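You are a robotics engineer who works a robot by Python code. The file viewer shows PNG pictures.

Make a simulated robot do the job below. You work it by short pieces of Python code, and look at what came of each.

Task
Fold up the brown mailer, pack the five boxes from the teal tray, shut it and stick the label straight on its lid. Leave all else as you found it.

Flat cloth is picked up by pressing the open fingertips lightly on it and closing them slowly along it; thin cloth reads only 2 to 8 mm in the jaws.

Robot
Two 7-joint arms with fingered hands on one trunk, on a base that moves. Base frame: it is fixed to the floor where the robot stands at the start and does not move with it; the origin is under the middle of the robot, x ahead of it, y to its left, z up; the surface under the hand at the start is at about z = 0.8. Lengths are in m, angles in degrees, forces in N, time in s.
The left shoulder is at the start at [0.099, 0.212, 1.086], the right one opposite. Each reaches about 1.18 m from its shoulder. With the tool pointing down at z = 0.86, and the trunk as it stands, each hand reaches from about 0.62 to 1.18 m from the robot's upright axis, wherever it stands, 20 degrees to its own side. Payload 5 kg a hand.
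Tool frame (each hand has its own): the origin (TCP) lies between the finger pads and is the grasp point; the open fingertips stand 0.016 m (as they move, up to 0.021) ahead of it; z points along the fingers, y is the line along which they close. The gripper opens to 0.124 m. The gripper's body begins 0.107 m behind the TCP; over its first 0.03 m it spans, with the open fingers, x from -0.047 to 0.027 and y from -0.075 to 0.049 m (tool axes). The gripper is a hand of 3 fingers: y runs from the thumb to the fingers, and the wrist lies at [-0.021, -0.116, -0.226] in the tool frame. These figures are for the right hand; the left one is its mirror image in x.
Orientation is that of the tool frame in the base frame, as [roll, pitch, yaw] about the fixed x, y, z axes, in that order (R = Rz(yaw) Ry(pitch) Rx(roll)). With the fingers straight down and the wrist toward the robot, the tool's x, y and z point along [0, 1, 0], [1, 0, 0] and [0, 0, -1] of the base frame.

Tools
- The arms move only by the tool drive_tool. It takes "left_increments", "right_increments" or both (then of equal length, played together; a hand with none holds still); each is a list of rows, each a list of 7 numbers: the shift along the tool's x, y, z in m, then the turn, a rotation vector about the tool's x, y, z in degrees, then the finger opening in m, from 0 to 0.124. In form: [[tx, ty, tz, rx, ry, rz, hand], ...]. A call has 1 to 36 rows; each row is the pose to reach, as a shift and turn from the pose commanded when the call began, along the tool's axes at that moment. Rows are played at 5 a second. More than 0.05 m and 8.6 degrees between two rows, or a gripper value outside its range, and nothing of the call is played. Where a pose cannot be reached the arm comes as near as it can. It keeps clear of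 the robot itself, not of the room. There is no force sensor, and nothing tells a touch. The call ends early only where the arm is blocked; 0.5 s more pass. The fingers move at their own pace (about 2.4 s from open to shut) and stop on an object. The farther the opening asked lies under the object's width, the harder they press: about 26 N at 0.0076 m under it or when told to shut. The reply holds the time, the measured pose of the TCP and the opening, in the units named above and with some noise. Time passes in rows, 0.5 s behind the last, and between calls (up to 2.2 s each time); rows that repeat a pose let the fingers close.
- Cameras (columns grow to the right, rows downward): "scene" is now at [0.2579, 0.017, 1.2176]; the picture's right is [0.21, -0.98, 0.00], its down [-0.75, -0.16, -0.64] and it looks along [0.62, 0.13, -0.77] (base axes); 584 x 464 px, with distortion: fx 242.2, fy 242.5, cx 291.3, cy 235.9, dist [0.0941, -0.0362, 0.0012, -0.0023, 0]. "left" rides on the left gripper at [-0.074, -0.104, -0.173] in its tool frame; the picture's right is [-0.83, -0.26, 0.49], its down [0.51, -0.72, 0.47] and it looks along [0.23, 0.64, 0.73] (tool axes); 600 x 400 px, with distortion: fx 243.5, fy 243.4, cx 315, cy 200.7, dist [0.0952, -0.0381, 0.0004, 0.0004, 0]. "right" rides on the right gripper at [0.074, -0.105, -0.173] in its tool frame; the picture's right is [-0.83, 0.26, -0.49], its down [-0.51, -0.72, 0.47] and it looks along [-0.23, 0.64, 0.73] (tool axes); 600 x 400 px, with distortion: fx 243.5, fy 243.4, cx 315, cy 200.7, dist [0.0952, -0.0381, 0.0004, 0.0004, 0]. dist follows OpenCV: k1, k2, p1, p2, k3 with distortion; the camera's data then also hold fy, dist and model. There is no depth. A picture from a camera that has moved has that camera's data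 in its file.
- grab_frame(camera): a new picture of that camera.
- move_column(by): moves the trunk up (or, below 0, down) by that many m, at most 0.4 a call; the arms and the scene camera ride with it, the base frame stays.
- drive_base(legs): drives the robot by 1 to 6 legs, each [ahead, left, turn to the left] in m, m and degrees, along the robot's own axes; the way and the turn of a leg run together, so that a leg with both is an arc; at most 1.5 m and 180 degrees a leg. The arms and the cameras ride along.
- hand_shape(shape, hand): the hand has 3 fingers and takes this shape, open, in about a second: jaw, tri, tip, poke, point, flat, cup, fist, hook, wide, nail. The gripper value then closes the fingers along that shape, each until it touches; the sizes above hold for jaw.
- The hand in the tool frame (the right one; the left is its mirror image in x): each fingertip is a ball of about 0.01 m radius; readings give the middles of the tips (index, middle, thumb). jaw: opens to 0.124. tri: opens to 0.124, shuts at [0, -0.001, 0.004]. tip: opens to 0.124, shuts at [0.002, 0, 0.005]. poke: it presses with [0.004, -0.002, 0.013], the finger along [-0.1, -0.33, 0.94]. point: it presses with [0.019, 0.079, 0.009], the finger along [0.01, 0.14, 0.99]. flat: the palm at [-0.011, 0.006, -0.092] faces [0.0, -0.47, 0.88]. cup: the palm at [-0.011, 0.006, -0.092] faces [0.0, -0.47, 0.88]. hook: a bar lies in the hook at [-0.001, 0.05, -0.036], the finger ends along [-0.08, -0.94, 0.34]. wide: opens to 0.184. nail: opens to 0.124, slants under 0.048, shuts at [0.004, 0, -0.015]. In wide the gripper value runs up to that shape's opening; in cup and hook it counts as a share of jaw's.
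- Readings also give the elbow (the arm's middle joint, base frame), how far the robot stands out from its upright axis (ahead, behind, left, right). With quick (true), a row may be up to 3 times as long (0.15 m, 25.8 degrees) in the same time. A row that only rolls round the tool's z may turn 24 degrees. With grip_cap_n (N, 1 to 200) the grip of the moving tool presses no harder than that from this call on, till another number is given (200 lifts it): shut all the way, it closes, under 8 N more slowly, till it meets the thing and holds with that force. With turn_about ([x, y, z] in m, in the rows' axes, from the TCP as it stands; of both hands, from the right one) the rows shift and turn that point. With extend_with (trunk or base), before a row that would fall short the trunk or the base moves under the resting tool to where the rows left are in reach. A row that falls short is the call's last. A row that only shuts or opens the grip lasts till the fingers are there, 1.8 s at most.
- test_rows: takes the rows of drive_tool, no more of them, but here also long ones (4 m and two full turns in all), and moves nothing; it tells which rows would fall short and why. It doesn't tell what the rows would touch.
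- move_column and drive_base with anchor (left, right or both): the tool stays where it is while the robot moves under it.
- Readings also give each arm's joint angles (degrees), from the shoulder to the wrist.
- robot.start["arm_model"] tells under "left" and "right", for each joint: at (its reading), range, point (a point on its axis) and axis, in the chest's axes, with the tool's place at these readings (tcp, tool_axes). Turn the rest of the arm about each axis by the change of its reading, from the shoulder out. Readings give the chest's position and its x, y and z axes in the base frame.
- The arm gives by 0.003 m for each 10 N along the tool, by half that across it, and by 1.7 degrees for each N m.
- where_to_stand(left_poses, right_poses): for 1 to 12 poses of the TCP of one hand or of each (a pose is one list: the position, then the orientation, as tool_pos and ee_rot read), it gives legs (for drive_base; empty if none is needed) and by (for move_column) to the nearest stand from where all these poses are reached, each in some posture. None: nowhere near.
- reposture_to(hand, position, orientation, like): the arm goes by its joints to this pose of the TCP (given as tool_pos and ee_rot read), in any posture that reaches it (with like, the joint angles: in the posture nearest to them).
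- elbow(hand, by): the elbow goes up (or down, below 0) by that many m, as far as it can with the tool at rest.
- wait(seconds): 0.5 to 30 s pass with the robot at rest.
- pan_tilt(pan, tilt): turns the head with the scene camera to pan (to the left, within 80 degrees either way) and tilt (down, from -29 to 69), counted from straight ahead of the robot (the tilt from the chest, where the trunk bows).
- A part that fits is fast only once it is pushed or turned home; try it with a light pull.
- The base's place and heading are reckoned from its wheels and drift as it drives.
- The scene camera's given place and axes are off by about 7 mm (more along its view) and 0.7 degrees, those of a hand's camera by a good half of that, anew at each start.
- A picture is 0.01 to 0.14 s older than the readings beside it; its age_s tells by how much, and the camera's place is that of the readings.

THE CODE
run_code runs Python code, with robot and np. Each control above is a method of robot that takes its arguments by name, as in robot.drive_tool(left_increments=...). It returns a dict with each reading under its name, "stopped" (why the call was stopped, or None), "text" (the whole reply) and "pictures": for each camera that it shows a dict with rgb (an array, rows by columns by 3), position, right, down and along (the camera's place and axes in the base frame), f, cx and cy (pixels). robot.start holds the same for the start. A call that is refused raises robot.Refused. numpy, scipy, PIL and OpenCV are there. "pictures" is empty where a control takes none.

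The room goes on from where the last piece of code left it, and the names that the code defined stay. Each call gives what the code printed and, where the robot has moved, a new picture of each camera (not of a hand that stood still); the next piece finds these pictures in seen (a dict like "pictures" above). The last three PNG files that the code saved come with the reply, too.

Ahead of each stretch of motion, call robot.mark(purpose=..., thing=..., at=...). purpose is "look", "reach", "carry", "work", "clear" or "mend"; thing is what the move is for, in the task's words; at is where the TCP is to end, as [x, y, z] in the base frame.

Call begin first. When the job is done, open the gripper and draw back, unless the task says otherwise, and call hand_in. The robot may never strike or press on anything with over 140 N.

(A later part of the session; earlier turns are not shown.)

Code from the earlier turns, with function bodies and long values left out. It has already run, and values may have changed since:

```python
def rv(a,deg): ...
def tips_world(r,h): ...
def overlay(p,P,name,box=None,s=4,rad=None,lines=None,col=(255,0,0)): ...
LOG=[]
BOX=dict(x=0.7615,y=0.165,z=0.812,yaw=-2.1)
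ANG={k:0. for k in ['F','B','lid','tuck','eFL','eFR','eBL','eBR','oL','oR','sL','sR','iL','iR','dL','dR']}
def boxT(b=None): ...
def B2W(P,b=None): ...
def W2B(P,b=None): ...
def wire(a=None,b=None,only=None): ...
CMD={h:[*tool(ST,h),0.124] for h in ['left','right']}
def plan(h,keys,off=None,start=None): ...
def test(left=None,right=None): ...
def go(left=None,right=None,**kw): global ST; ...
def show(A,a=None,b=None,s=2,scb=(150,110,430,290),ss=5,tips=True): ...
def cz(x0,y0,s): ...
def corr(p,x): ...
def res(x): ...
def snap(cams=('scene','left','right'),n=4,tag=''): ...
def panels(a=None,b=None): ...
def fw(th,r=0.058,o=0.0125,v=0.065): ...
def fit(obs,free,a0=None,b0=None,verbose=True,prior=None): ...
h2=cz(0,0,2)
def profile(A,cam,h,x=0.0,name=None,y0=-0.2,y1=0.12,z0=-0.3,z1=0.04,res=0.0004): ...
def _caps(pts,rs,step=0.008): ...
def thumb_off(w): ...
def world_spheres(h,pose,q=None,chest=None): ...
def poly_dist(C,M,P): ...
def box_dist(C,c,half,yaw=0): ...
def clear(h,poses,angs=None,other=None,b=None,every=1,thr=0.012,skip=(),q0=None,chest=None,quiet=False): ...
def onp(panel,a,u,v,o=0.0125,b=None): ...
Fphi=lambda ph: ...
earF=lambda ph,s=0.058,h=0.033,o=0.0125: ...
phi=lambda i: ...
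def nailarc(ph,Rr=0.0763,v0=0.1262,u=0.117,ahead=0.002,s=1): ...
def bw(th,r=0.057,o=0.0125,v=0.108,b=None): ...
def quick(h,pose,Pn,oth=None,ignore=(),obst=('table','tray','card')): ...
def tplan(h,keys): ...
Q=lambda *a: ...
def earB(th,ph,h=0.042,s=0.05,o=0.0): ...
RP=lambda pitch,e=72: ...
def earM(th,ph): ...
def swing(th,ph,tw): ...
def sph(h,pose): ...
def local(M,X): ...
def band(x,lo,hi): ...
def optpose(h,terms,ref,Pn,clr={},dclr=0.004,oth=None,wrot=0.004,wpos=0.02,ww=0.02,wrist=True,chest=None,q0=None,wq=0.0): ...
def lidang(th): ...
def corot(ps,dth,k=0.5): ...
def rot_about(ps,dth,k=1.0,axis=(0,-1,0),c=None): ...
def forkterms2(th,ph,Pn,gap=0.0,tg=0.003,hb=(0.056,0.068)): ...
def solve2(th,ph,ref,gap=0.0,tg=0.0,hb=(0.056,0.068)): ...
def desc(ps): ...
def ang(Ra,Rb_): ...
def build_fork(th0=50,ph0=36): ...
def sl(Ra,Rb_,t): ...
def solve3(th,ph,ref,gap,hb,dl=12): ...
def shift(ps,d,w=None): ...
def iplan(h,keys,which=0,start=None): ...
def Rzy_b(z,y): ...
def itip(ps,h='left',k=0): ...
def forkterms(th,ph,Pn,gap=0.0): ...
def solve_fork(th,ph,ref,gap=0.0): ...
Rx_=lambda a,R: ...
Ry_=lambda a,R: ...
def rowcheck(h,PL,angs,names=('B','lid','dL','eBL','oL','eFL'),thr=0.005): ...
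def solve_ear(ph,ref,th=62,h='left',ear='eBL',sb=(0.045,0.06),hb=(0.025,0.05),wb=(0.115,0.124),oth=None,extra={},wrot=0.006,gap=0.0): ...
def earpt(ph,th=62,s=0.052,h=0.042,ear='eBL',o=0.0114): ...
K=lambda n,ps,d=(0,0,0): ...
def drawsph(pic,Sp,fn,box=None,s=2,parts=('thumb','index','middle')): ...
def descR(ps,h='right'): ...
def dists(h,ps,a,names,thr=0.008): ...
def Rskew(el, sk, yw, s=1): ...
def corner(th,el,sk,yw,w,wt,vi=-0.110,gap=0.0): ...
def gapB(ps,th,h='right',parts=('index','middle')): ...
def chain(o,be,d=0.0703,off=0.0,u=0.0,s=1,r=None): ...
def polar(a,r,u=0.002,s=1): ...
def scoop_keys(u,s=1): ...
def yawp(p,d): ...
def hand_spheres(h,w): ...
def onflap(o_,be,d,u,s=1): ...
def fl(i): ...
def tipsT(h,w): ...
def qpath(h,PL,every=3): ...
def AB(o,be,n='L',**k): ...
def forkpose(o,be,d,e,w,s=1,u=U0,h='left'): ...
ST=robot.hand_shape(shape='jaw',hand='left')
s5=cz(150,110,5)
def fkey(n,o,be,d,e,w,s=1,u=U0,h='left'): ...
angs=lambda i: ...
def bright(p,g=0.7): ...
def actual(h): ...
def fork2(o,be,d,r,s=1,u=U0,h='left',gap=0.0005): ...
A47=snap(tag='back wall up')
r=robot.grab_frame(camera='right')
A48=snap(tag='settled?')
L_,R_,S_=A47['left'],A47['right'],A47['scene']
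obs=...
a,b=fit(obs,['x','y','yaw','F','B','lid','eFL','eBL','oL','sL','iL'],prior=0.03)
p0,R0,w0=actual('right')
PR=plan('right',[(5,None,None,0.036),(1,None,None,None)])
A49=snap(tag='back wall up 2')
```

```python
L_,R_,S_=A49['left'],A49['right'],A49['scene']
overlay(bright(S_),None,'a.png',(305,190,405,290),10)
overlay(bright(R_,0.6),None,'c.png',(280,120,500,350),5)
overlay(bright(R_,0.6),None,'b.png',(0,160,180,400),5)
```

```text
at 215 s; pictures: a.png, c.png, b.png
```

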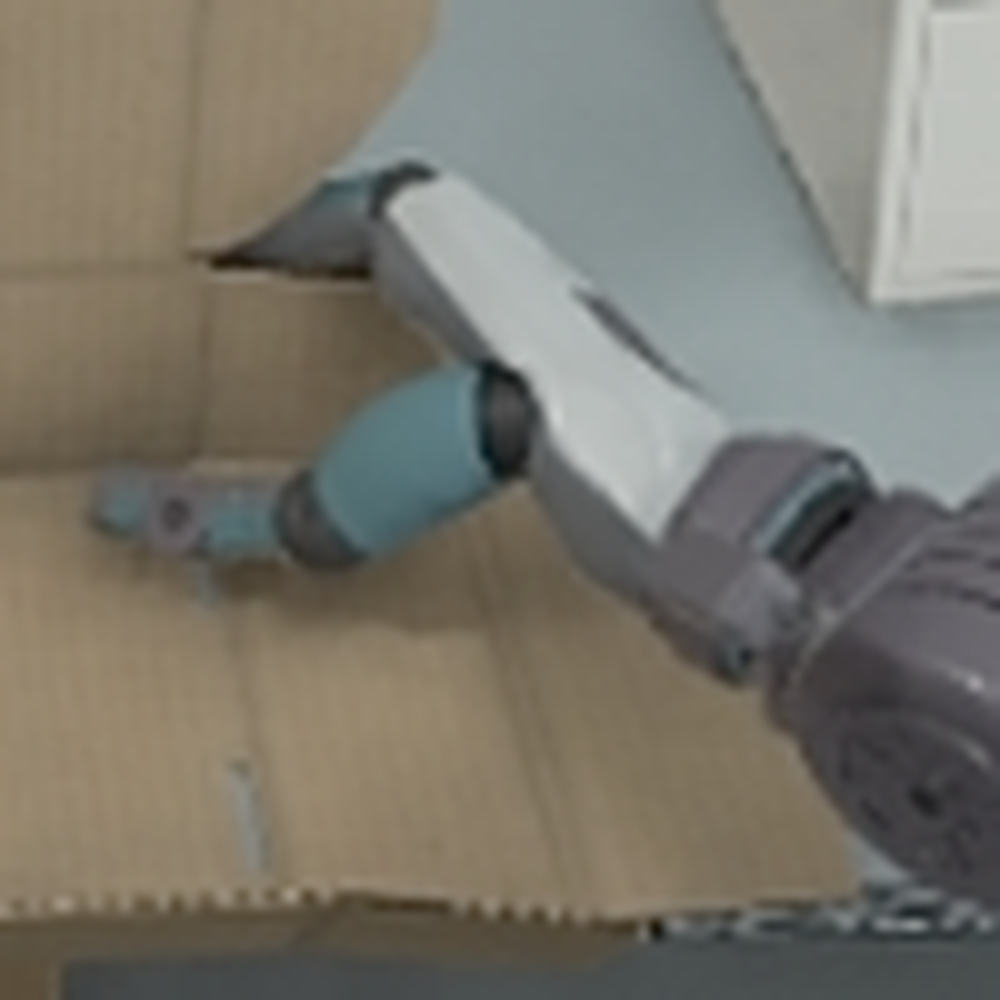

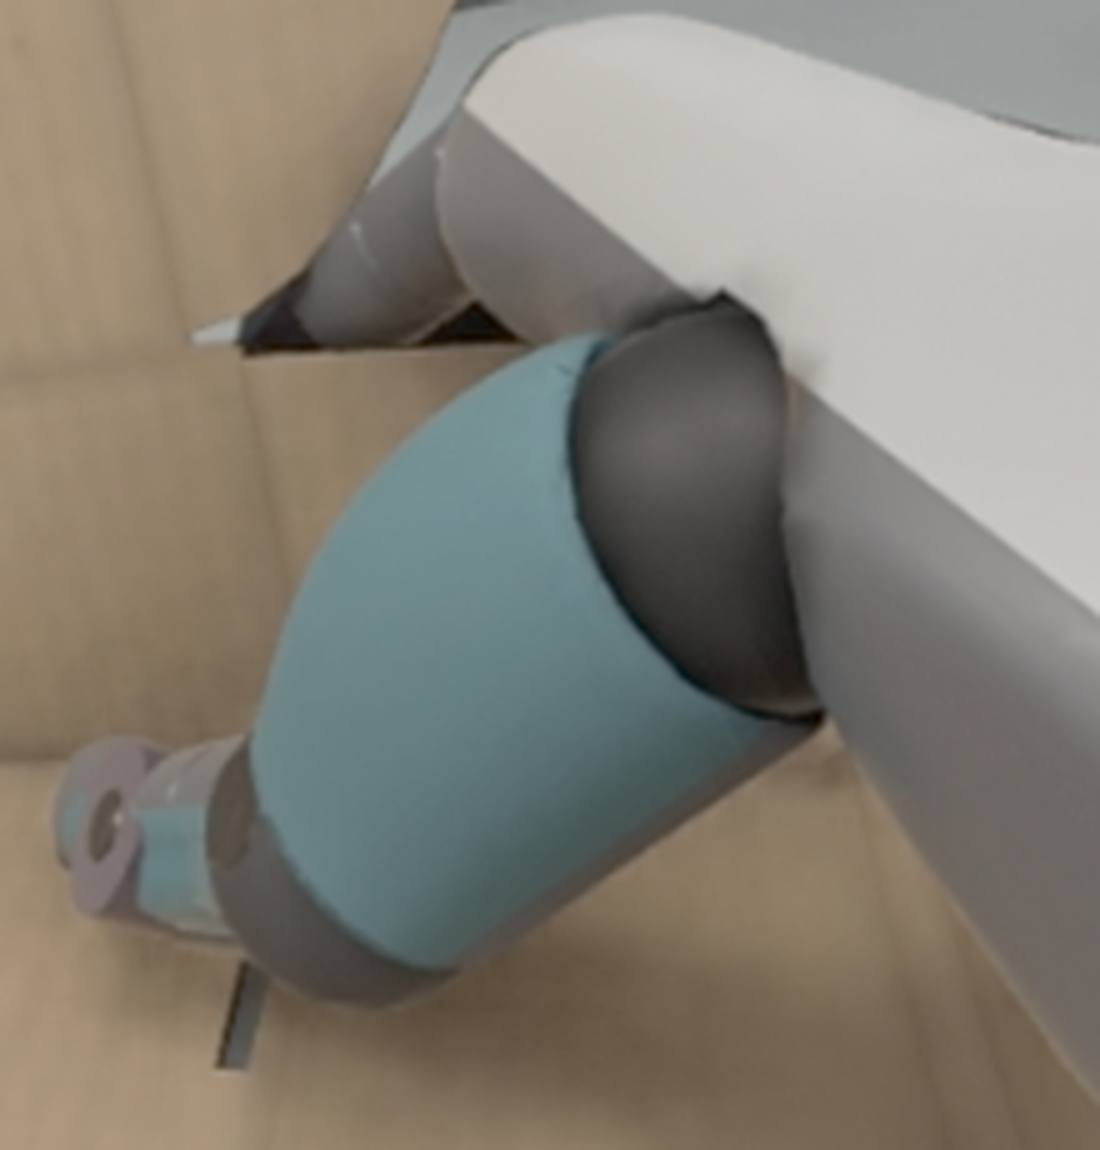

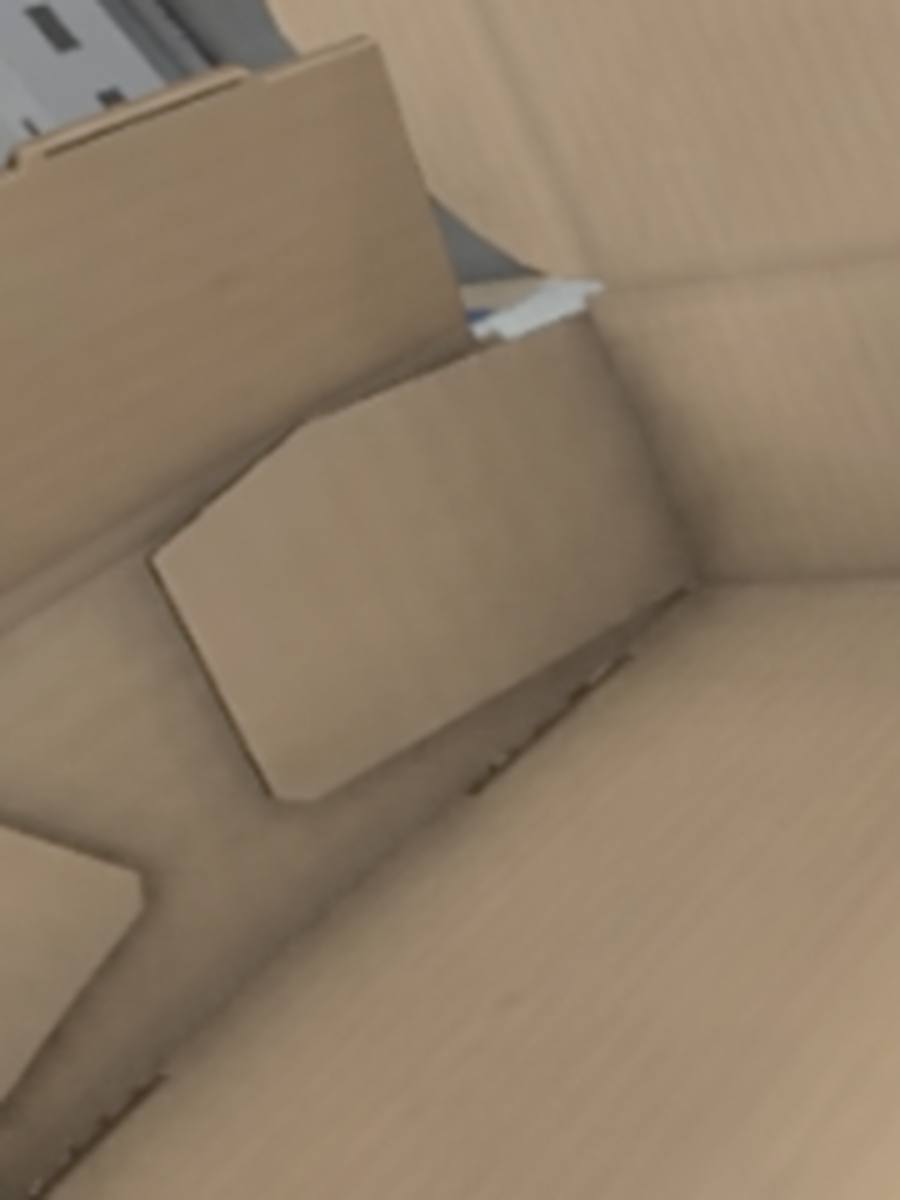

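```python
zr=cz(0,160,5); zc=cz(280,120,5); zs=cz(305,190,10)
obs=[(L_,'oL',(-.083,.129,-.0028),h2(985,686)),(L_,'iL',(-.0757,.2793,-.0028),h2(750,351)),
(L_,'F',(-.1548,.1262,-.0014),h2(915,449)),(L_,'B',(.1548,.1262,-.0014),h2(473,657)),
(R_,'floor',(.0818,.126,0),zr(698,583)),(R_,'eBL',(.137,.2025,0),zr(154,560)),(R_,'eBL',(.089,.2025,0),zr(274,797)),(R_,'eFL',(-.089,.2025,0),zr(139,877)),
(R_,'iL',(.0757,.2793,0),zr(376,42)),(R_,'lid',(.315,.118,0),h2(108,124)),(R_,'dL',(.286,.181,0),h2(62,221)),(R_,'dR',(.223,-.181,0),h2(778,131)),
(R_,'B',(.1548,-.1262,0),zc(240,357)),(R_,'floor',(.0265,-.12,0),zc(217,1068)),(R_,'eBR',((.153,-.1262),(.1497,-.177)),zc(520,343)),
(S_,'F',(-.1548,.1262,0),s5(405,870)),(S_,'dR',(.286,-.181,0),s5(1005,307)),(S_,'dL',(.286,.181,0),s5(287,337)),(S_,'floor',(-.0265,-.1225,0),zs(237,762)),(S_,'eBR',((.153,-.1262),(.1497,-.177)),zs(360,277)),(S_,'B',(.1548,-.1262,0),zs(210,267))]
a,b=fit(obs,['x','y','yaw','F','B','lid','eFL','eBL','eBR','oL','sL','iL'],prior=0.03)
print(W2B(tips_world(ST,'left'),b).round(3)); print(W2B(tips_world(ST,'right'),b).round(3))
BOX.update({k:float(b[k]) for k in('x','y','yaw')}); Bm=boxT()[:3,:3]
ANG.update({k:float(a[k]) for k in('F','B','lid','eFL','eBL','eBR','oL','sL','iL')})
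ps=actual('right')
for B in (75,82,90):
  for e in (0,10,20): print(B,e,dists('right',ps,dict(B=B,eBR=e),['B','lid','dR','eBR'],0.006))
im=overlay(bright(S_),None,'a.png',(305,190,405,290),10,lines=wire())
overlay(bright(R_,0.6),None,'c.png',(280,120,500,350),5,lines=wire())
```

```text
{'x': (np.float64(0.7037), np.float64(0.6)), 'y': (np.float64(0.1769), np.float64(0.5)), 'yaw': (np.float64(2.4524), np.float64(0.2)), 'F': (np.float64(71.8), np.float64(0.7)), 'B': (np.float64(77.6), np.float64(0.6)), 'lid': (np.float64(-0.8), np.float64(0.9)), 'eFL': (np.float64(90.5), np.float64(1.8)), 'eBL': (np.float64(84.4), np.float64(2.1)), 'eBR': (np.float64(2.9), np.float64(4.1)), 'oL': (np.float64(87.6), np.float64(2.2)), 'sL': (np.float64(29.5), np.float64(23.2)), 'iL': (np.float64(7.6), np.float64(24.4))}
res [3.2 2.5 2.1 3.5 3.9 0.6 1.9 1.5 0.4 1.4 2.4 4.7 1.7 1.2 0.  0.4 1.7 0.9 0.7 0.2 1.1]
[[-0.012  0.106  0.13 ]
 [ 0.013  0.108  0.13 ]
 [-0.004  0.142  0.057]]
[[ 0.108 -0.098  0.032]
 [ 0.113 -0.114  0.013]
 [ 0.058 -0.098  0.014]]
75 0 {'in-B': 5, 'in-dR': 0, 'in-eBR': 0, 'mi-eBR': 0, 'pa-eBR': 0, 'mi-table': 6, 'th-table': 3}
75 10 {'in-B': 5, 'in-dR': 0, 'in-eBR': 2, 'pa-eBR': -3, 'mi-table': 6, 'th-table': 3}
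75 20 {'in-B': 5, 'in-dR': 0, 'in-eBR': 5, 'pa-eBR': -2, 'mi-table': 6, 'th-table': 3}
82 0 {'in-dR': 6, 'in-eBR': 5, 'mi-eBR': 5, 'pa-eBR': -2, 'mi-table': 6, 'th-table': 3}
82 10 {'in-dR': 6, 'pa-eBR': -2, 'mi-table': 6, 'th-table': 3}
82 20 {'in-dR': 6, 'pa-eBR': 0, 'mi-table': 6, 'th-table': 3}
90 0 {'pa-eBR': -2, 'mi-table': 6, 'th-table': 3}
90 10 {'pa-eBR': -1, 'mi-table': 6, 'th-table': 3}
90 20 {'pa-eBR': 3, 'mi-table': 6, 'th-table': 3}
at 215 s; pictures: a.png, c.png
```

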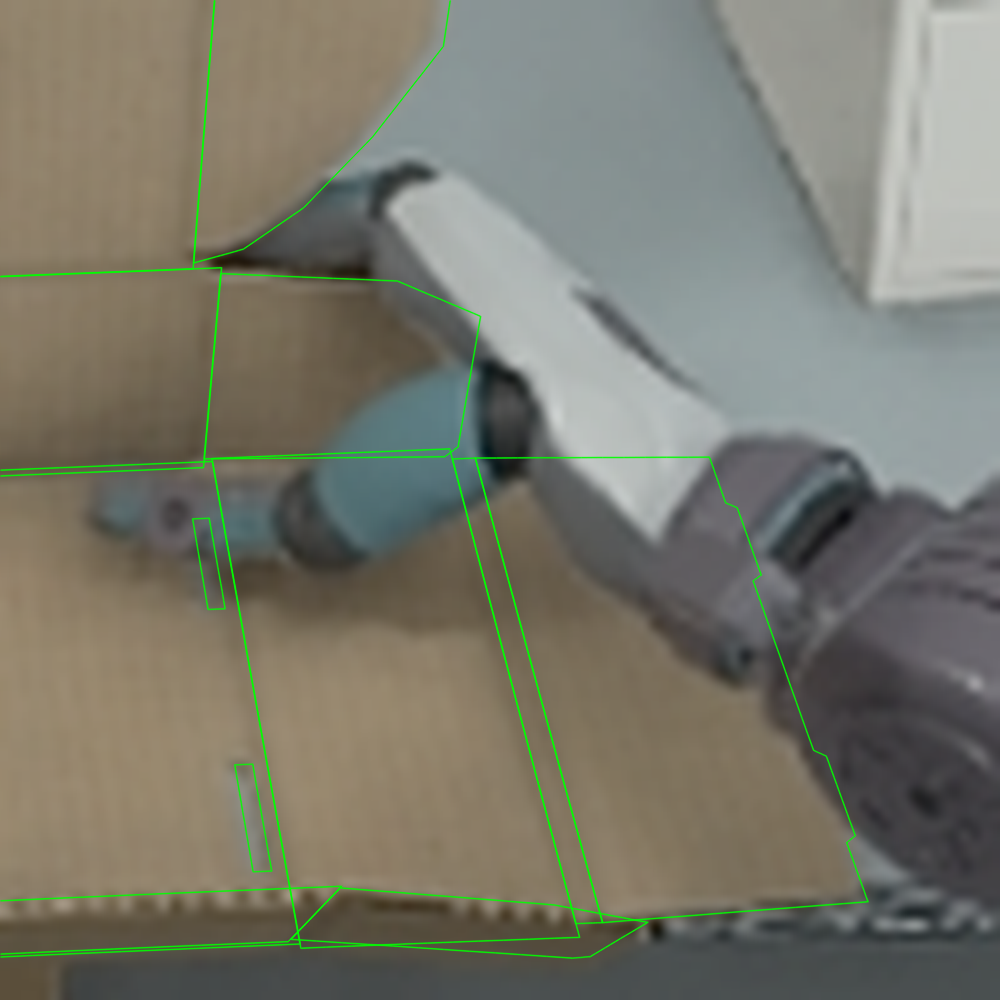

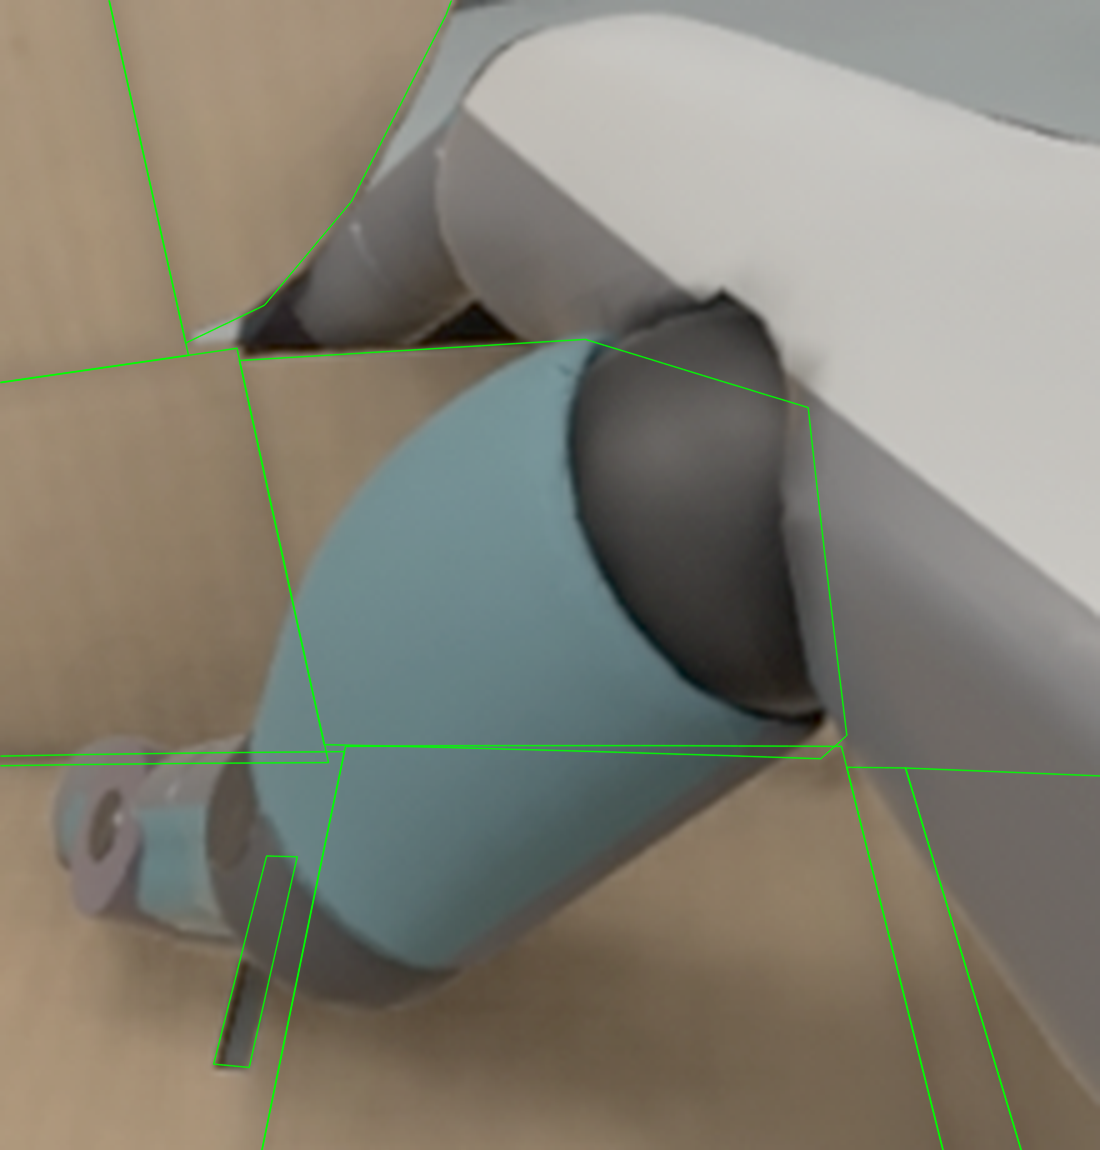

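```python
p0,R0,w0=actual('right'); th=p0+R0@thumb_off(w0)
for dv,pit,w,du in [(-0.015,0,0.02,0.004),(-0.02,0,0.02,0.004),(-0.02,4,0.02,0.004),(-0.024,5,0.02,0.004),(-0.02,-4,0.02,0.004)]:
    R=rv(Bm[:,0],-pit)@R0; t=th+Bm@np.array([du,dv,0]); ps=[t-R@thumb_off(w),R,w]; T=W2B(tipsT('right',w)@R.T+ps[0])
    print(dv,pit,T.round(3).tolist(), 'elev',round(np.degrees(np.arcsin(-R[2,2]))))
    for B,e in ((78,3),(85,5),(90,3),(90,12)): print('   ',B,e,dists('right',ps,dict(B=B,eBR=e),['B','lid','dR','eBR'],0.012))
```

```text
-0.015 0 [[0.097, -0.112, 0.028], [0.101, -0.127, 0.009], [0.06, -0.115, 0.011]] elev 35
    78 3 {'in-B': -2, 'in-dR': 12, 'in-eBR': -2, 'mi-B': 6, 'mi-eBR': 4, 'pa-eBR': 6, 'mi-table': 1, 'th-table': 3}
    85 5 {'in-B': 2, 'in-eBR': 5, 'mi-B': 7, 'mi-eBR': 7, 'th-B': 11, 'pa-eBR': 6, 'mi-table': 1, 'th-table': 3}
    90 3 {'in-B': 4, 'in-eBR': 8, 'mi-B': 8, 'mi-eBR': 8, 'th-B': 10, 'pa-eBR': 7, 'mi-table': 1, 'th-table': 3}
    90 12 {'in-B': 4, 'in-eBR': 8, 'mi-B': 8, 'mi-eBR': 8, 'th-B': 10, 'pa-eBR': 10, 'mi-table': 1, 'th-table': 3}
-0.02 0 [[0.097, -0.117, 0.028], [0.101, -0.132, 0.009], [0.06, -0.12, 0.011]] elev 35
    78 3 {'in-B': -2, 'in-eBR': -2, 'mi-B': 7, 'mi-eBR': 6, 'pa-eBR': 10, 'mi-table': 1, 'th-table': 3}
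    85 5 {'in-B': 2, 'in-eBR': 4, 'mi-B': 8, 'mi-eBR': 8, 'th-B': 11, 'pa-eBR': 11, 'mi-table': 1, 'th-table': 3}
    90 3 {'in-B': 4, 'in-eBR': 6, 'mi-B': 9, 'mi-eBR': 8, 'th-B': 10, 'th-eBR': 11, 'pa-eBR': 11, 'mi-table': 1, 'th-table': 3}
    90 12 {'in-B': 4, 'in-eBR': 6, 'mi-B': 9, 'mi-eBR': 9, 'th-B': 10, 'th-eBR': 11, 'mi-table': 1, 'th-table': 3}
-0.02 4 [[0.097, -0.116, 0.027], [0.101, -0.132, 0.009], [0.06, -0.12, 0.011]] elev 39
    78 3 {'in-B': -2, 'in-dR': 10, 'in-eBR': 0, 'mi-B': 7, 'mi-eBR': 6, 'pa-eBR': 11, 'mi-table': 2, 'th-table': 3}
    85 5 {'in-B': 2, 'in-eBR': 4, 'mi-B': 8, 'mi-eBR': 8, 'th-B': 11, 'pa-eBR': 11, 'mi-table': 2, 'th-table': 3}
    90 3 {'in-B': 4, 'in-eBR': 7, 'mi-B': 9, 'mi-eBR': 8, 'th-B': 10, 'th-eBR': 11, 'pa-eBR': 12, 'mi-table': 2, 'th-table': 3}
    90 12 {'in-B': 4, 'in-eBR': 7, 'mi-B': 9, 'mi-eBR': 9, 'th-B': 10, 'th-eBR': 11, 'mi-table': 2, 'th-table': 3}
-0.024 5 [[0.097, -0.12, 0.027], [0.101, -0.136, 0.01], [0.06, -0.124, 0.011]] elev 40
    78 3 {'in-B': -2, 'in-dR': 11, 'in-eBR': -1, 'mi-B': 8, 'mi-eBR': 6, 'mi-table': 2, 'th-table': 3}
    85 5 {'in-B': 2, 'in-eBR': 3, 'mi-B': 10, 'mi-eBR': 8, 'th-B': 11, 'th-eBR': 11, 'mi-table': 2, 'th-table': 3}
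    90 3 {'in-B': 4, 'in-eBR': 5, 'mi-B': 11, 'mi-eBR': 9, 'th-B': 10, 'th-eBR': 10, 'mi-table': 2, 'th-table': 3}
    90 12 {'in-B': 4, 'in-eBR': 5, 'mi-B': 11, 'mi-eBR': 10, 'th-B': 10, 'th-eBR': 10, 'mi-table': 2, 'th-table': 3}
-0.02 -4 [[0.097, -0.119, 0.028], [0.101, -0.132, 0.008], [0.06, -0.12, 0.011]] elev 31
    78 3 {'in-B': -2, 'in-eBR': -3, 'mi-B': 7, 'mi-eBR': 5, 'pa-eBR': 11, 'mi-table': 0, 'th-table': 3}
    85 5 {'in-B': 2, 'in-eBR': 3, 'mi-B': 8, 'mi-eBR': 8, 'th-B': 11, 'mi-table': 0, 'th-table': 3}
    90 3 {'in-B': 4, 'in-eBR': 6, 'mi-B': 9, 'mi-eBR': 8, 'th-B': 10, 'th-eBR': 11, 'mi-table': 0, 'th-table': 3}
    90 12 {'in-B': 4, 'in-eBR': 6, 'mi-B': 9, 'mi-eBR': 9, 'th-B': 10, 'th-eBR': 11, 'mi-table': 0, 'th-table': 3}
at 215 s; pictures: none, as the robot has not moved
```

```python
p0,R0,w0=CMD['right']; th=p0+R0@thumb_off(w0)
R1=rv(Bm[:,0],-3)@rv(Bm[:,1],-3)@R0
PR=tplan('right',[(4,th+Bm@np.array([0.001,-0.019,-0.001]),R1,w0),(4,th+Bm@np.array([0.003,-0.019,-0.001]),R1,0.019)])
go(right=PR)
A50=snap(tag='back wall up 3')
show(A50,dict(B=88,eBL=90,oL=89,sL=19,iL=19))
print(W2B(tips_world(ST,'left')).round(3)); print(W2B(tips_world(ST,'right')).round(3))
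```

```text
left pos [0.6948 0.3045 0.8983] err mm [1.6 0.6 2.1] rot err [-0.2  0.2  0.2] w 0.0602 jaw q [ 59.  61. -57. 100.  -3.  56.  63.] elb [0.33 0.77 1.02]
right pos [0.7844 0.0574 0.8201] err mm [1.4 0.4 2.6] rot err [ 0.6  0.  -0.3] w 0.0185 jaw q [ 41.  48. -36. 113.  39. -19.  57.] elb [ 0.28 -0.4   0.91]
t 217.6 stopped None
["right joints allow a turn about the tool's z of: [140.0, -310.0]"]
[[-0.01   0.106  0.128]
 [ 0.013  0.107  0.13 ]
 [-0.004  0.142  0.057]]
[[ 0.087 -0.115  0.027]
 [ 0.094 -0.133  0.011]
 [ 0.066 -0.122  0.015]]
at 218 s; pictures: scene, right, a.png, b.png, c.png
```

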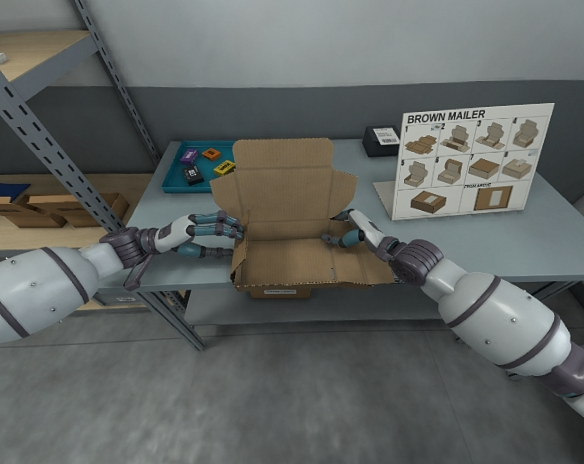

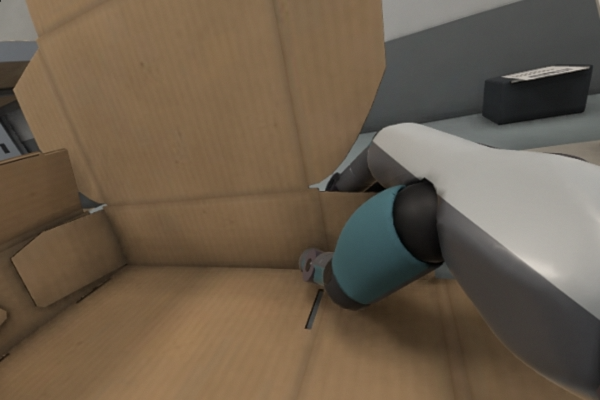

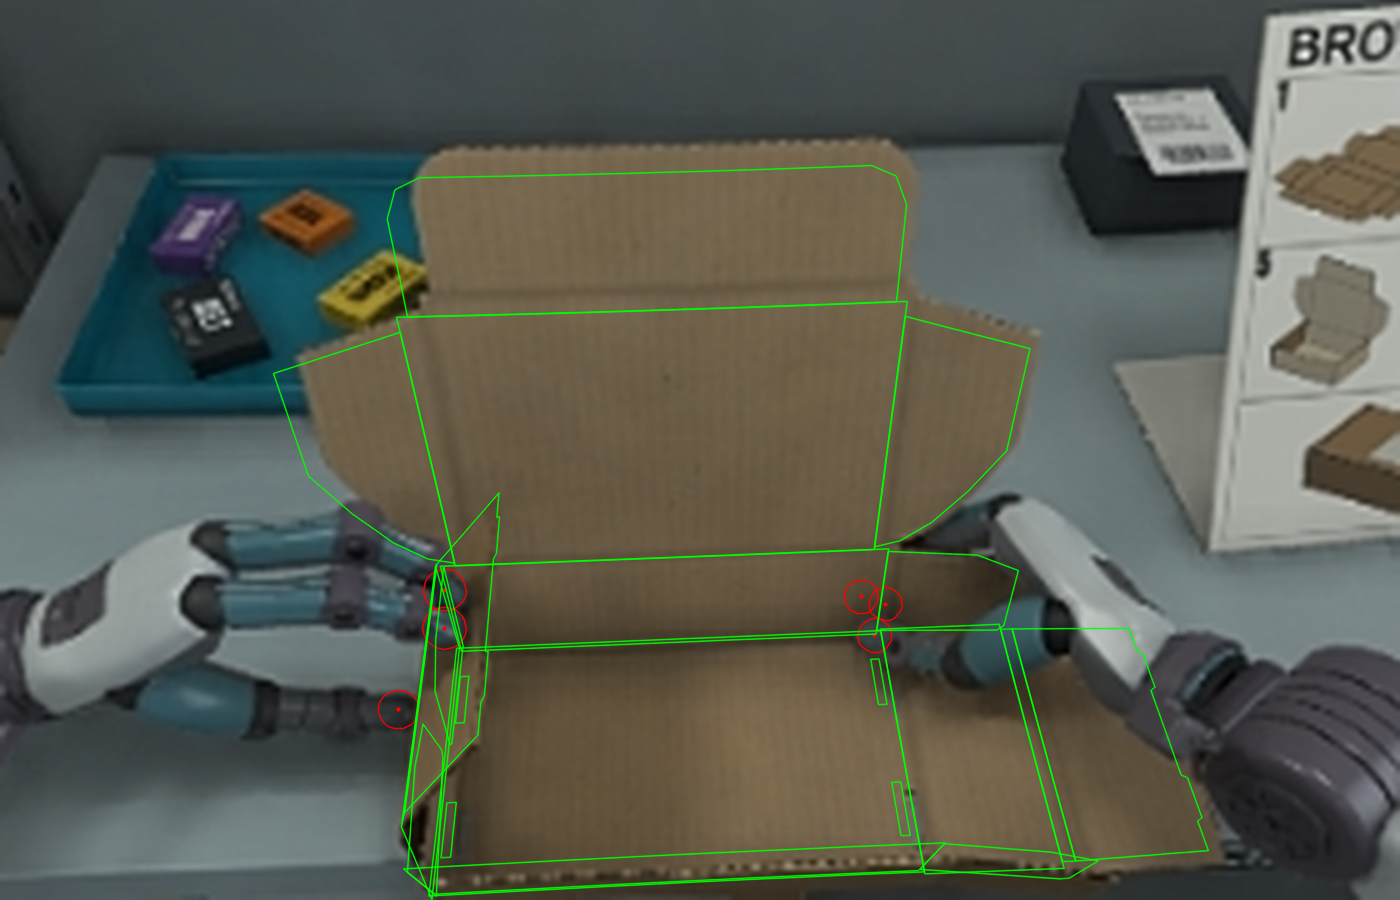

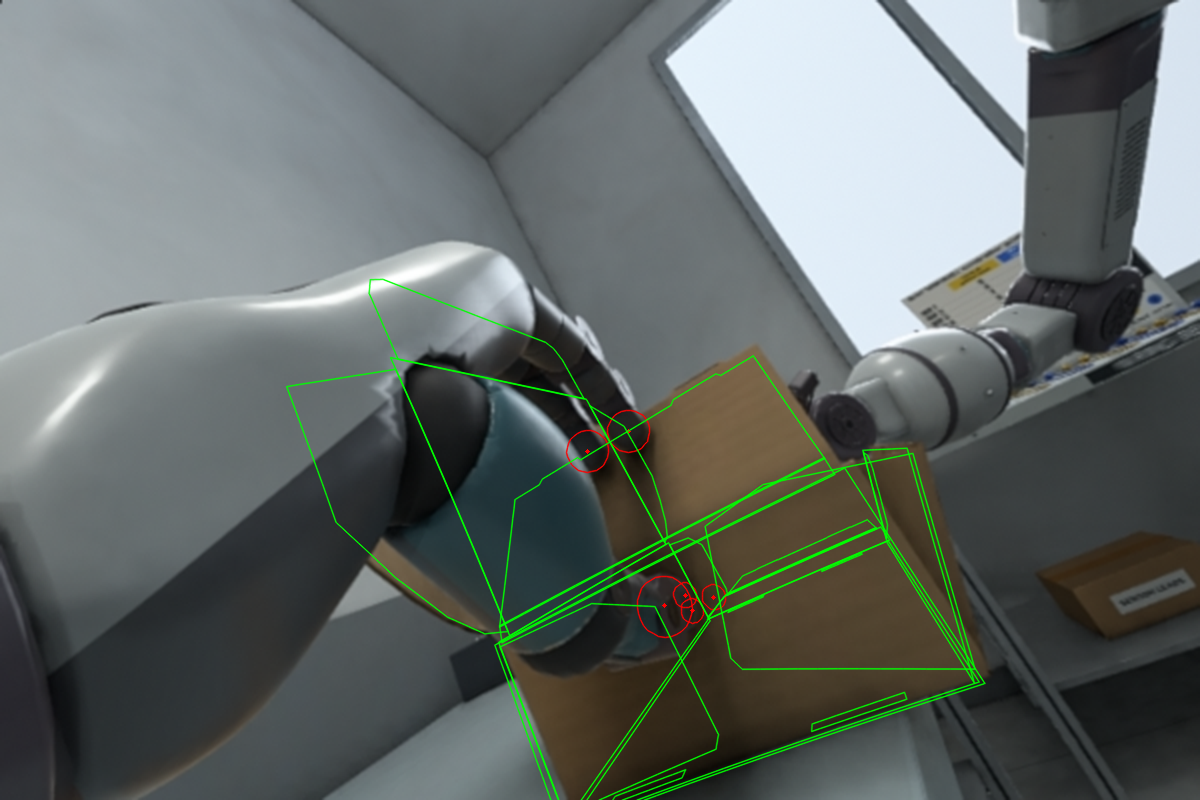

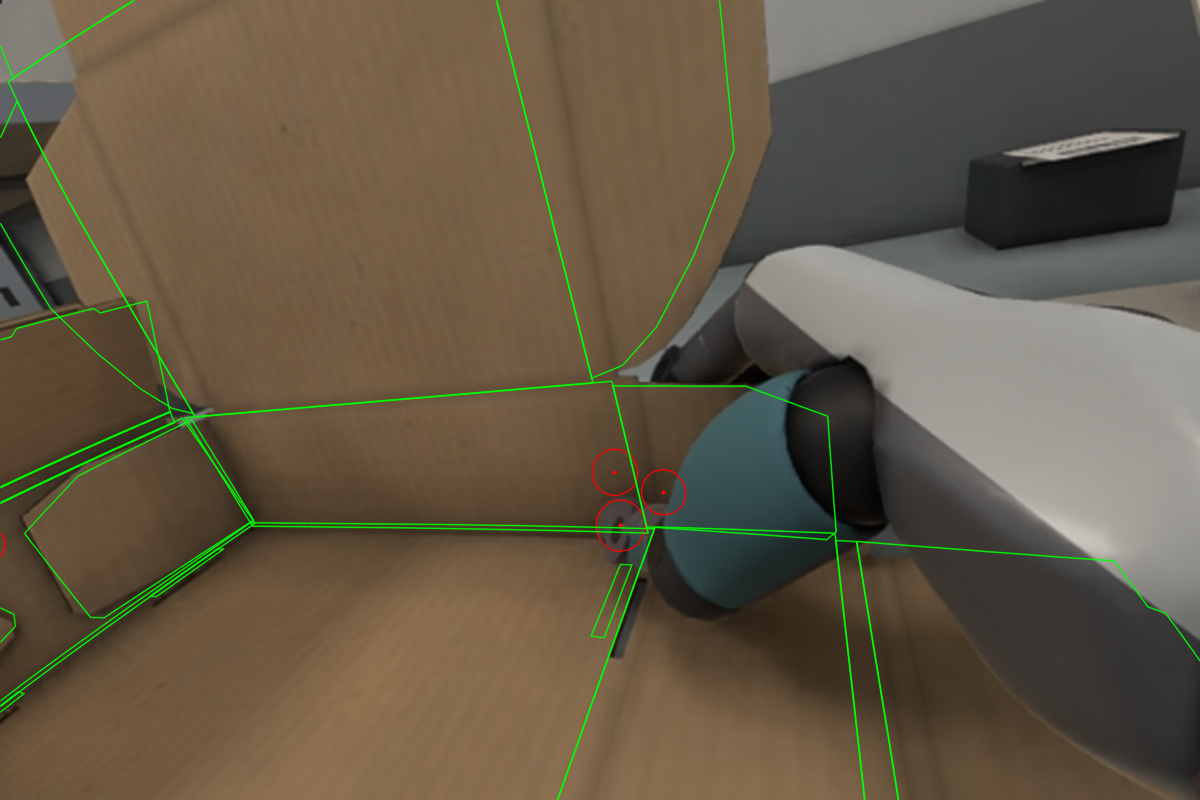

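```python
L_,R_,S_=A50['left'],A50['right'],A50['scene']
overlay(bright(R_,0.6),None,'b.png',(0,130,180,400),4)
obs=[(L_,'oL',(-.083,.129,-.0028),h2(989,674)),(L_,'iL',(-.0757,.2793,-.0028),h2(757,345)),
(L_,'F',(-.1548,.1262,-.0014),h2(920,444)),(L_,'B',(.1548,.1262,-.0014),h2(501,650)),
(R_,'floor',(.0818,.126,0),h2(255,530)),(R_,'eBL',(.137,.2025,0),h2(22,519)),(R_,'eBL',(.089,.2025,0),h2(74,612)),
(R_,'iL',(.0757,.2793,0),h2(134,298)),(R_,'lid',(.315,.118,0),h2(76,76)),(R_,'dL',(.286,.181,0),h2(26,180)),(R_,'dR',(.223,-.181,0),h2(772,131)),
(R_,'B',(.1548,-.1262,0),h2(637,381)),(R_,'floor',(.0265,-.12,0),h2(610,656)),
(S_,'F',(-.1548,.1262,0),s5(412,876)),(S_,'dR',(.286,-.181,0),s5(1040,333)),(S_,'dL',(.286,.181,0),s5(298,357)),(S_,'floor',(-.0265,-.1225,0),s5(910,792)),(S_,'iR',(-.0757,-.2793,0),s5(1224,866))]
a,b=fit(obs,['x','y','yaw','F','B','lid','eBL','oL','sL','iL'],prior=0.03)
print(W2B(tips_world(ST,'left'),b).round(3)); print(W2B(tips_world(ST,'right'),b).round(3))
overlay(R_,tips_world(ST,'right'),'c.png',None,2,0.01,lines=wire(a,b))
overlay(L_,tips_world(ST,'left'),'a.png',(200,150,520,400),4,0.01,lines=wire(a,b))
```

```text
{'x': (np.float64(0.699), np.float64(0.5)), 'y': (np.float64(0.1678), np.float64(0.5)), 'yaw': (np.float64(1.8164), np.float64(0.2)), 'F': (np.float64(71.5), np.float64(0.6)), 'B': (np.float64(82.8), np.float64(0.6)), 'lid': (np.float64(-1.5), np.float64(1.1)), 'eBL': (np.float64(83.7), np.float64(2.1)), 'oL': (np.float64(84.1), np.float64(2.0)), 'sL': (np.float64(31.8), np.float64(22.9)), 'iL': (np.float64(7.6), np.float64(24.3))}
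res [1.8 0.9 0.7 5.8 2.6 0.7 1.4 0.6 3.1 2.5 6.5 0.8 0.6 1.4 0.8 1.1 0.7 1. ]
[[-0.006  0.115  0.128]
 [ 0.017  0.117  0.13 ]
 [-0.001  0.151  0.057]]
[[ 0.093 -0.105  0.027]
 [ 0.1   -0.123  0.011]
 [ 0.072 -0.112  0.015]]
at 218 s; pictures: b.png, c.png, a.png
```

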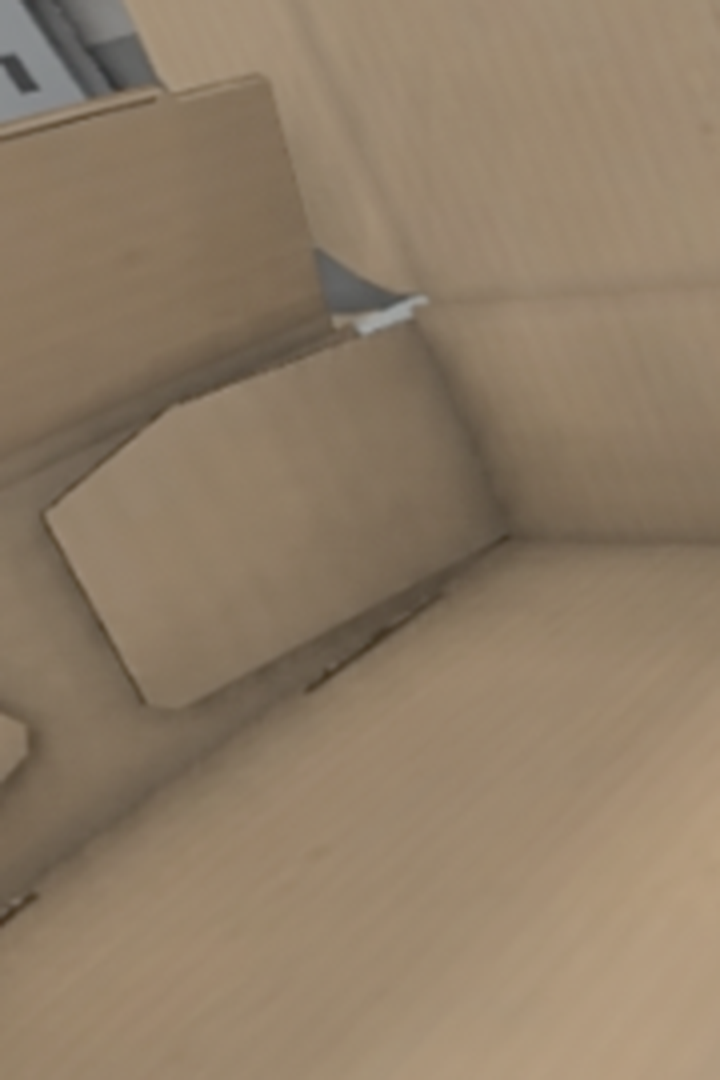

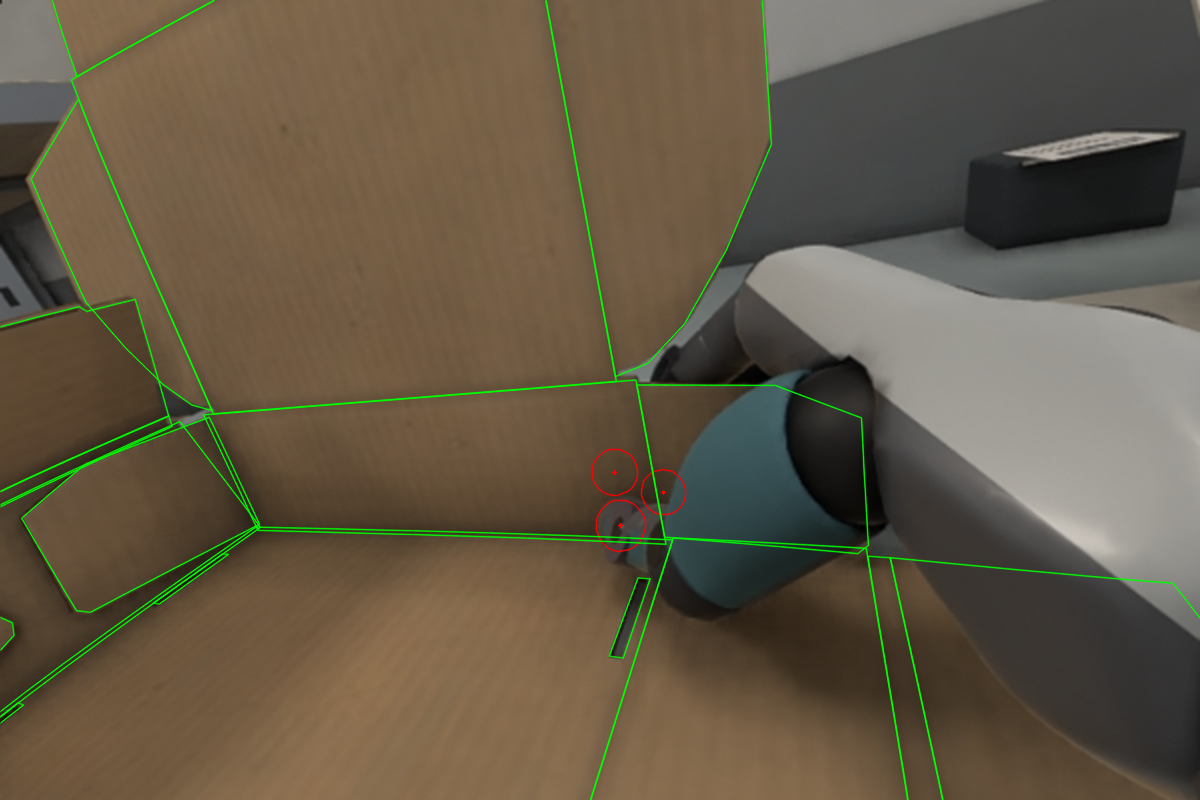

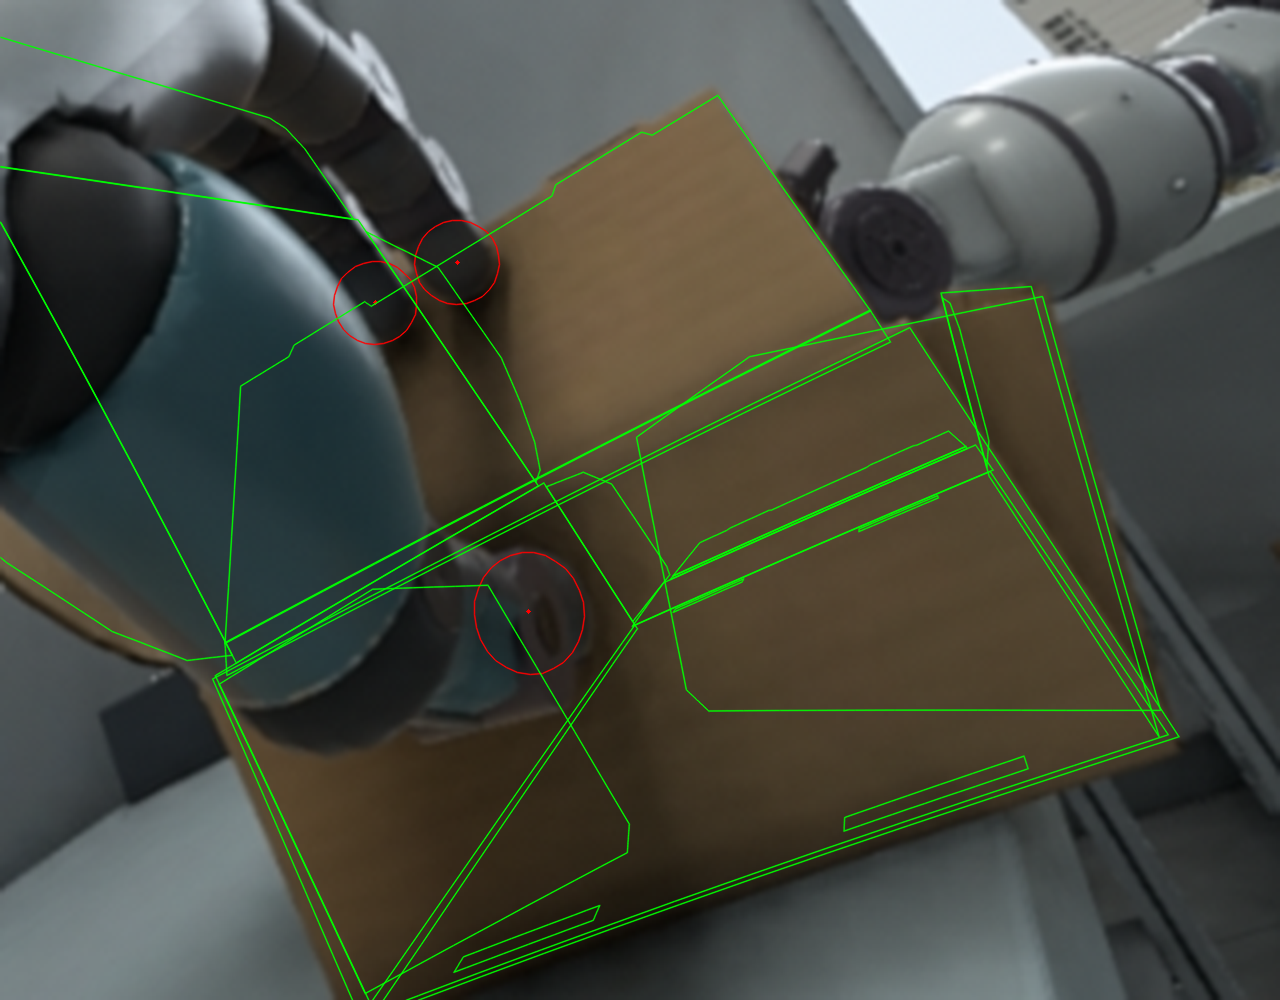

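```python
BOX.update({k:float(b[k]) for k in('x','y','yaw')}); Bm=boxT()[:3,:3]
ANG.update({k:float(a[k]) for k in('F','B','lid','eBL','oL','sL','iL')})
p0,R0,w0=CMD['right']; H=B2W([0.0818,-0.11,0.0]); Rr=rv(Bm[:,1],-6)
PR=plan('right',[(4,H+Rr@(p0-H),Rr@R0,w0)])
print(dists('right',PR[-1],dict(B=89),['B','lid','dR','eBR','F','eFR','oR','iR'],0.012))
offL=np.array([0.0015,0.001,0.002]); U0=-0.004
ks=[]
for n,o,be,d,r in [(4,87,40,.054,.055),(3,89,62,.053,.054),(4,89,84,.052,.053)]:
    ps,e=fork2(o,be,d,r,u=U0); print(be,round(e),round(ps[2],4),W2B(tipsT('left',ps[2])@ps[1].T+ps[0]).round(3).tolist()); ks.append((n,ps[0]-offL,ps[1],ps[2]))
PL=plan('left',ks)
clear('left',PL,AB(89,60,B=89),other=PR,thr=0.01,skip=('iL','oL','sL')); test(PL,PR)
```

```text
{'in-B': 2, 'in-dR': 7, 'in-eBR': 2, 'mi-B': 9, 'mi-eBR': 7, 'th-B': 8, 'th-oR': 1, 'pa-eBR': 1, 'mi-table': 2, 'th-table': -4}
40 26 0.0636 [[-0.013, 0.108, 0.128], [0.012, 0.108, 0.128], [-0.004, 0.145, 0.054]]
62 43 0.0629 [[-0.012, 0.086, 0.114], [0.012, 0.086, 0.114], [-0.004, 0.143, 0.053]]
84 57 0.0595 [[-0.013, 0.076, 0.095], [0.012, 0.075, 0.095], [-0.004, 0.143, 0.052]]
  thumb-eBL: min 2.3 mm at row 9 (rows 0..10)
  thumb-eFL: min 8.4 mm at row 9 (rows 4..10)
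  end q [ 83.  63. -75. 110. -38.  41.  97.] elbow [0.38 0.79 1.1 ]
left 11 rows, max step [0.006 6.975]
right 11 rows, max step [0.    1.782]
every row is in reach
left fingertips at the last pose, as now bent (base frame): [[0.684, 0.243, 0.897], [0.707, 0.243, 0.897], [0.69, 0.311, 0.855]]
right fingertips at the last pose, as now bent (base frame): [[0.791, 0.066, 0.828], [0.8, 0.049, 0.813], [0.773, 0.059, 0.816]]
at 218 s; pictures: scene
```

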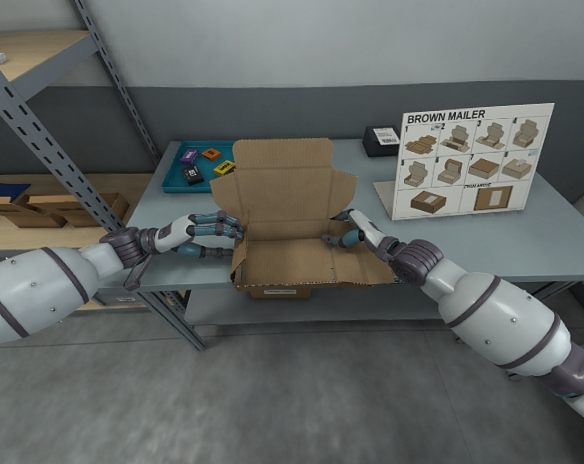

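```python
ks[1]=(4,)+ks[1][1:]
PL=plan('left',ks)
robot.mark(purpose='work',thing='left inner wall of the mailer',at=PL[-1][0].tolist())
go(PL,PR)
A51=snap(tag='left fork 85 b')
L_,R_,S_=A51['left'],A51['right'],A51['scene']
aa=AB(89,84,B=89,eBL=90,eFL=95)
overlay(bright(R_,0.6),None,'c.png',(0,130,180,400),4)
overlay(bright(L_),tips_world(ST,'left'),'b.png',(200,130,500,400),4,0.01,lines=wire(aa))
overlay(bright(S_),None,'a.png',(215,195,295,295),11)
print(W2B(tips_world(ST,'left')).round(3)); print(W2B(tips_world(ST,'right')).round(3))
```

```text
left pos [0.6911 0.2792 0.8814] err mm [1.1 1.3 3.2] rot err [-0.2 -0.   0.3] w 0.0587 jaw q [ 82.  64. -75. 110. -38.  42.  96.] elb [0.38 0.78 1.1 ]
right pos [0.7821 0.0575 0.8213] err mm [0.7 0.5 4. ] rot err [0.5 0.2 0. ] w 0.0165 jaw q [ 38.  48. -34. 113.  36. -13.  54.] elb [ 0.26 -0.39  0.9 ]
t 220.6 stopped None
["left joints allow a turn about the tool's z of: [360.0, -40.0]", "right joints allow a turn about the tool's z of: [150.0, -300.0]"]
[[-0.013  0.077  0.096]
 [ 0.012  0.074  0.096]
 [-0.004  0.142  0.054]]
[[ 0.093 -0.105  0.029]
 [ 0.102 -0.119  0.013]
 [ 0.068 -0.11   0.014]]
at 221 s; pictures: scene, right, left, c.png, b.png, a.png
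```

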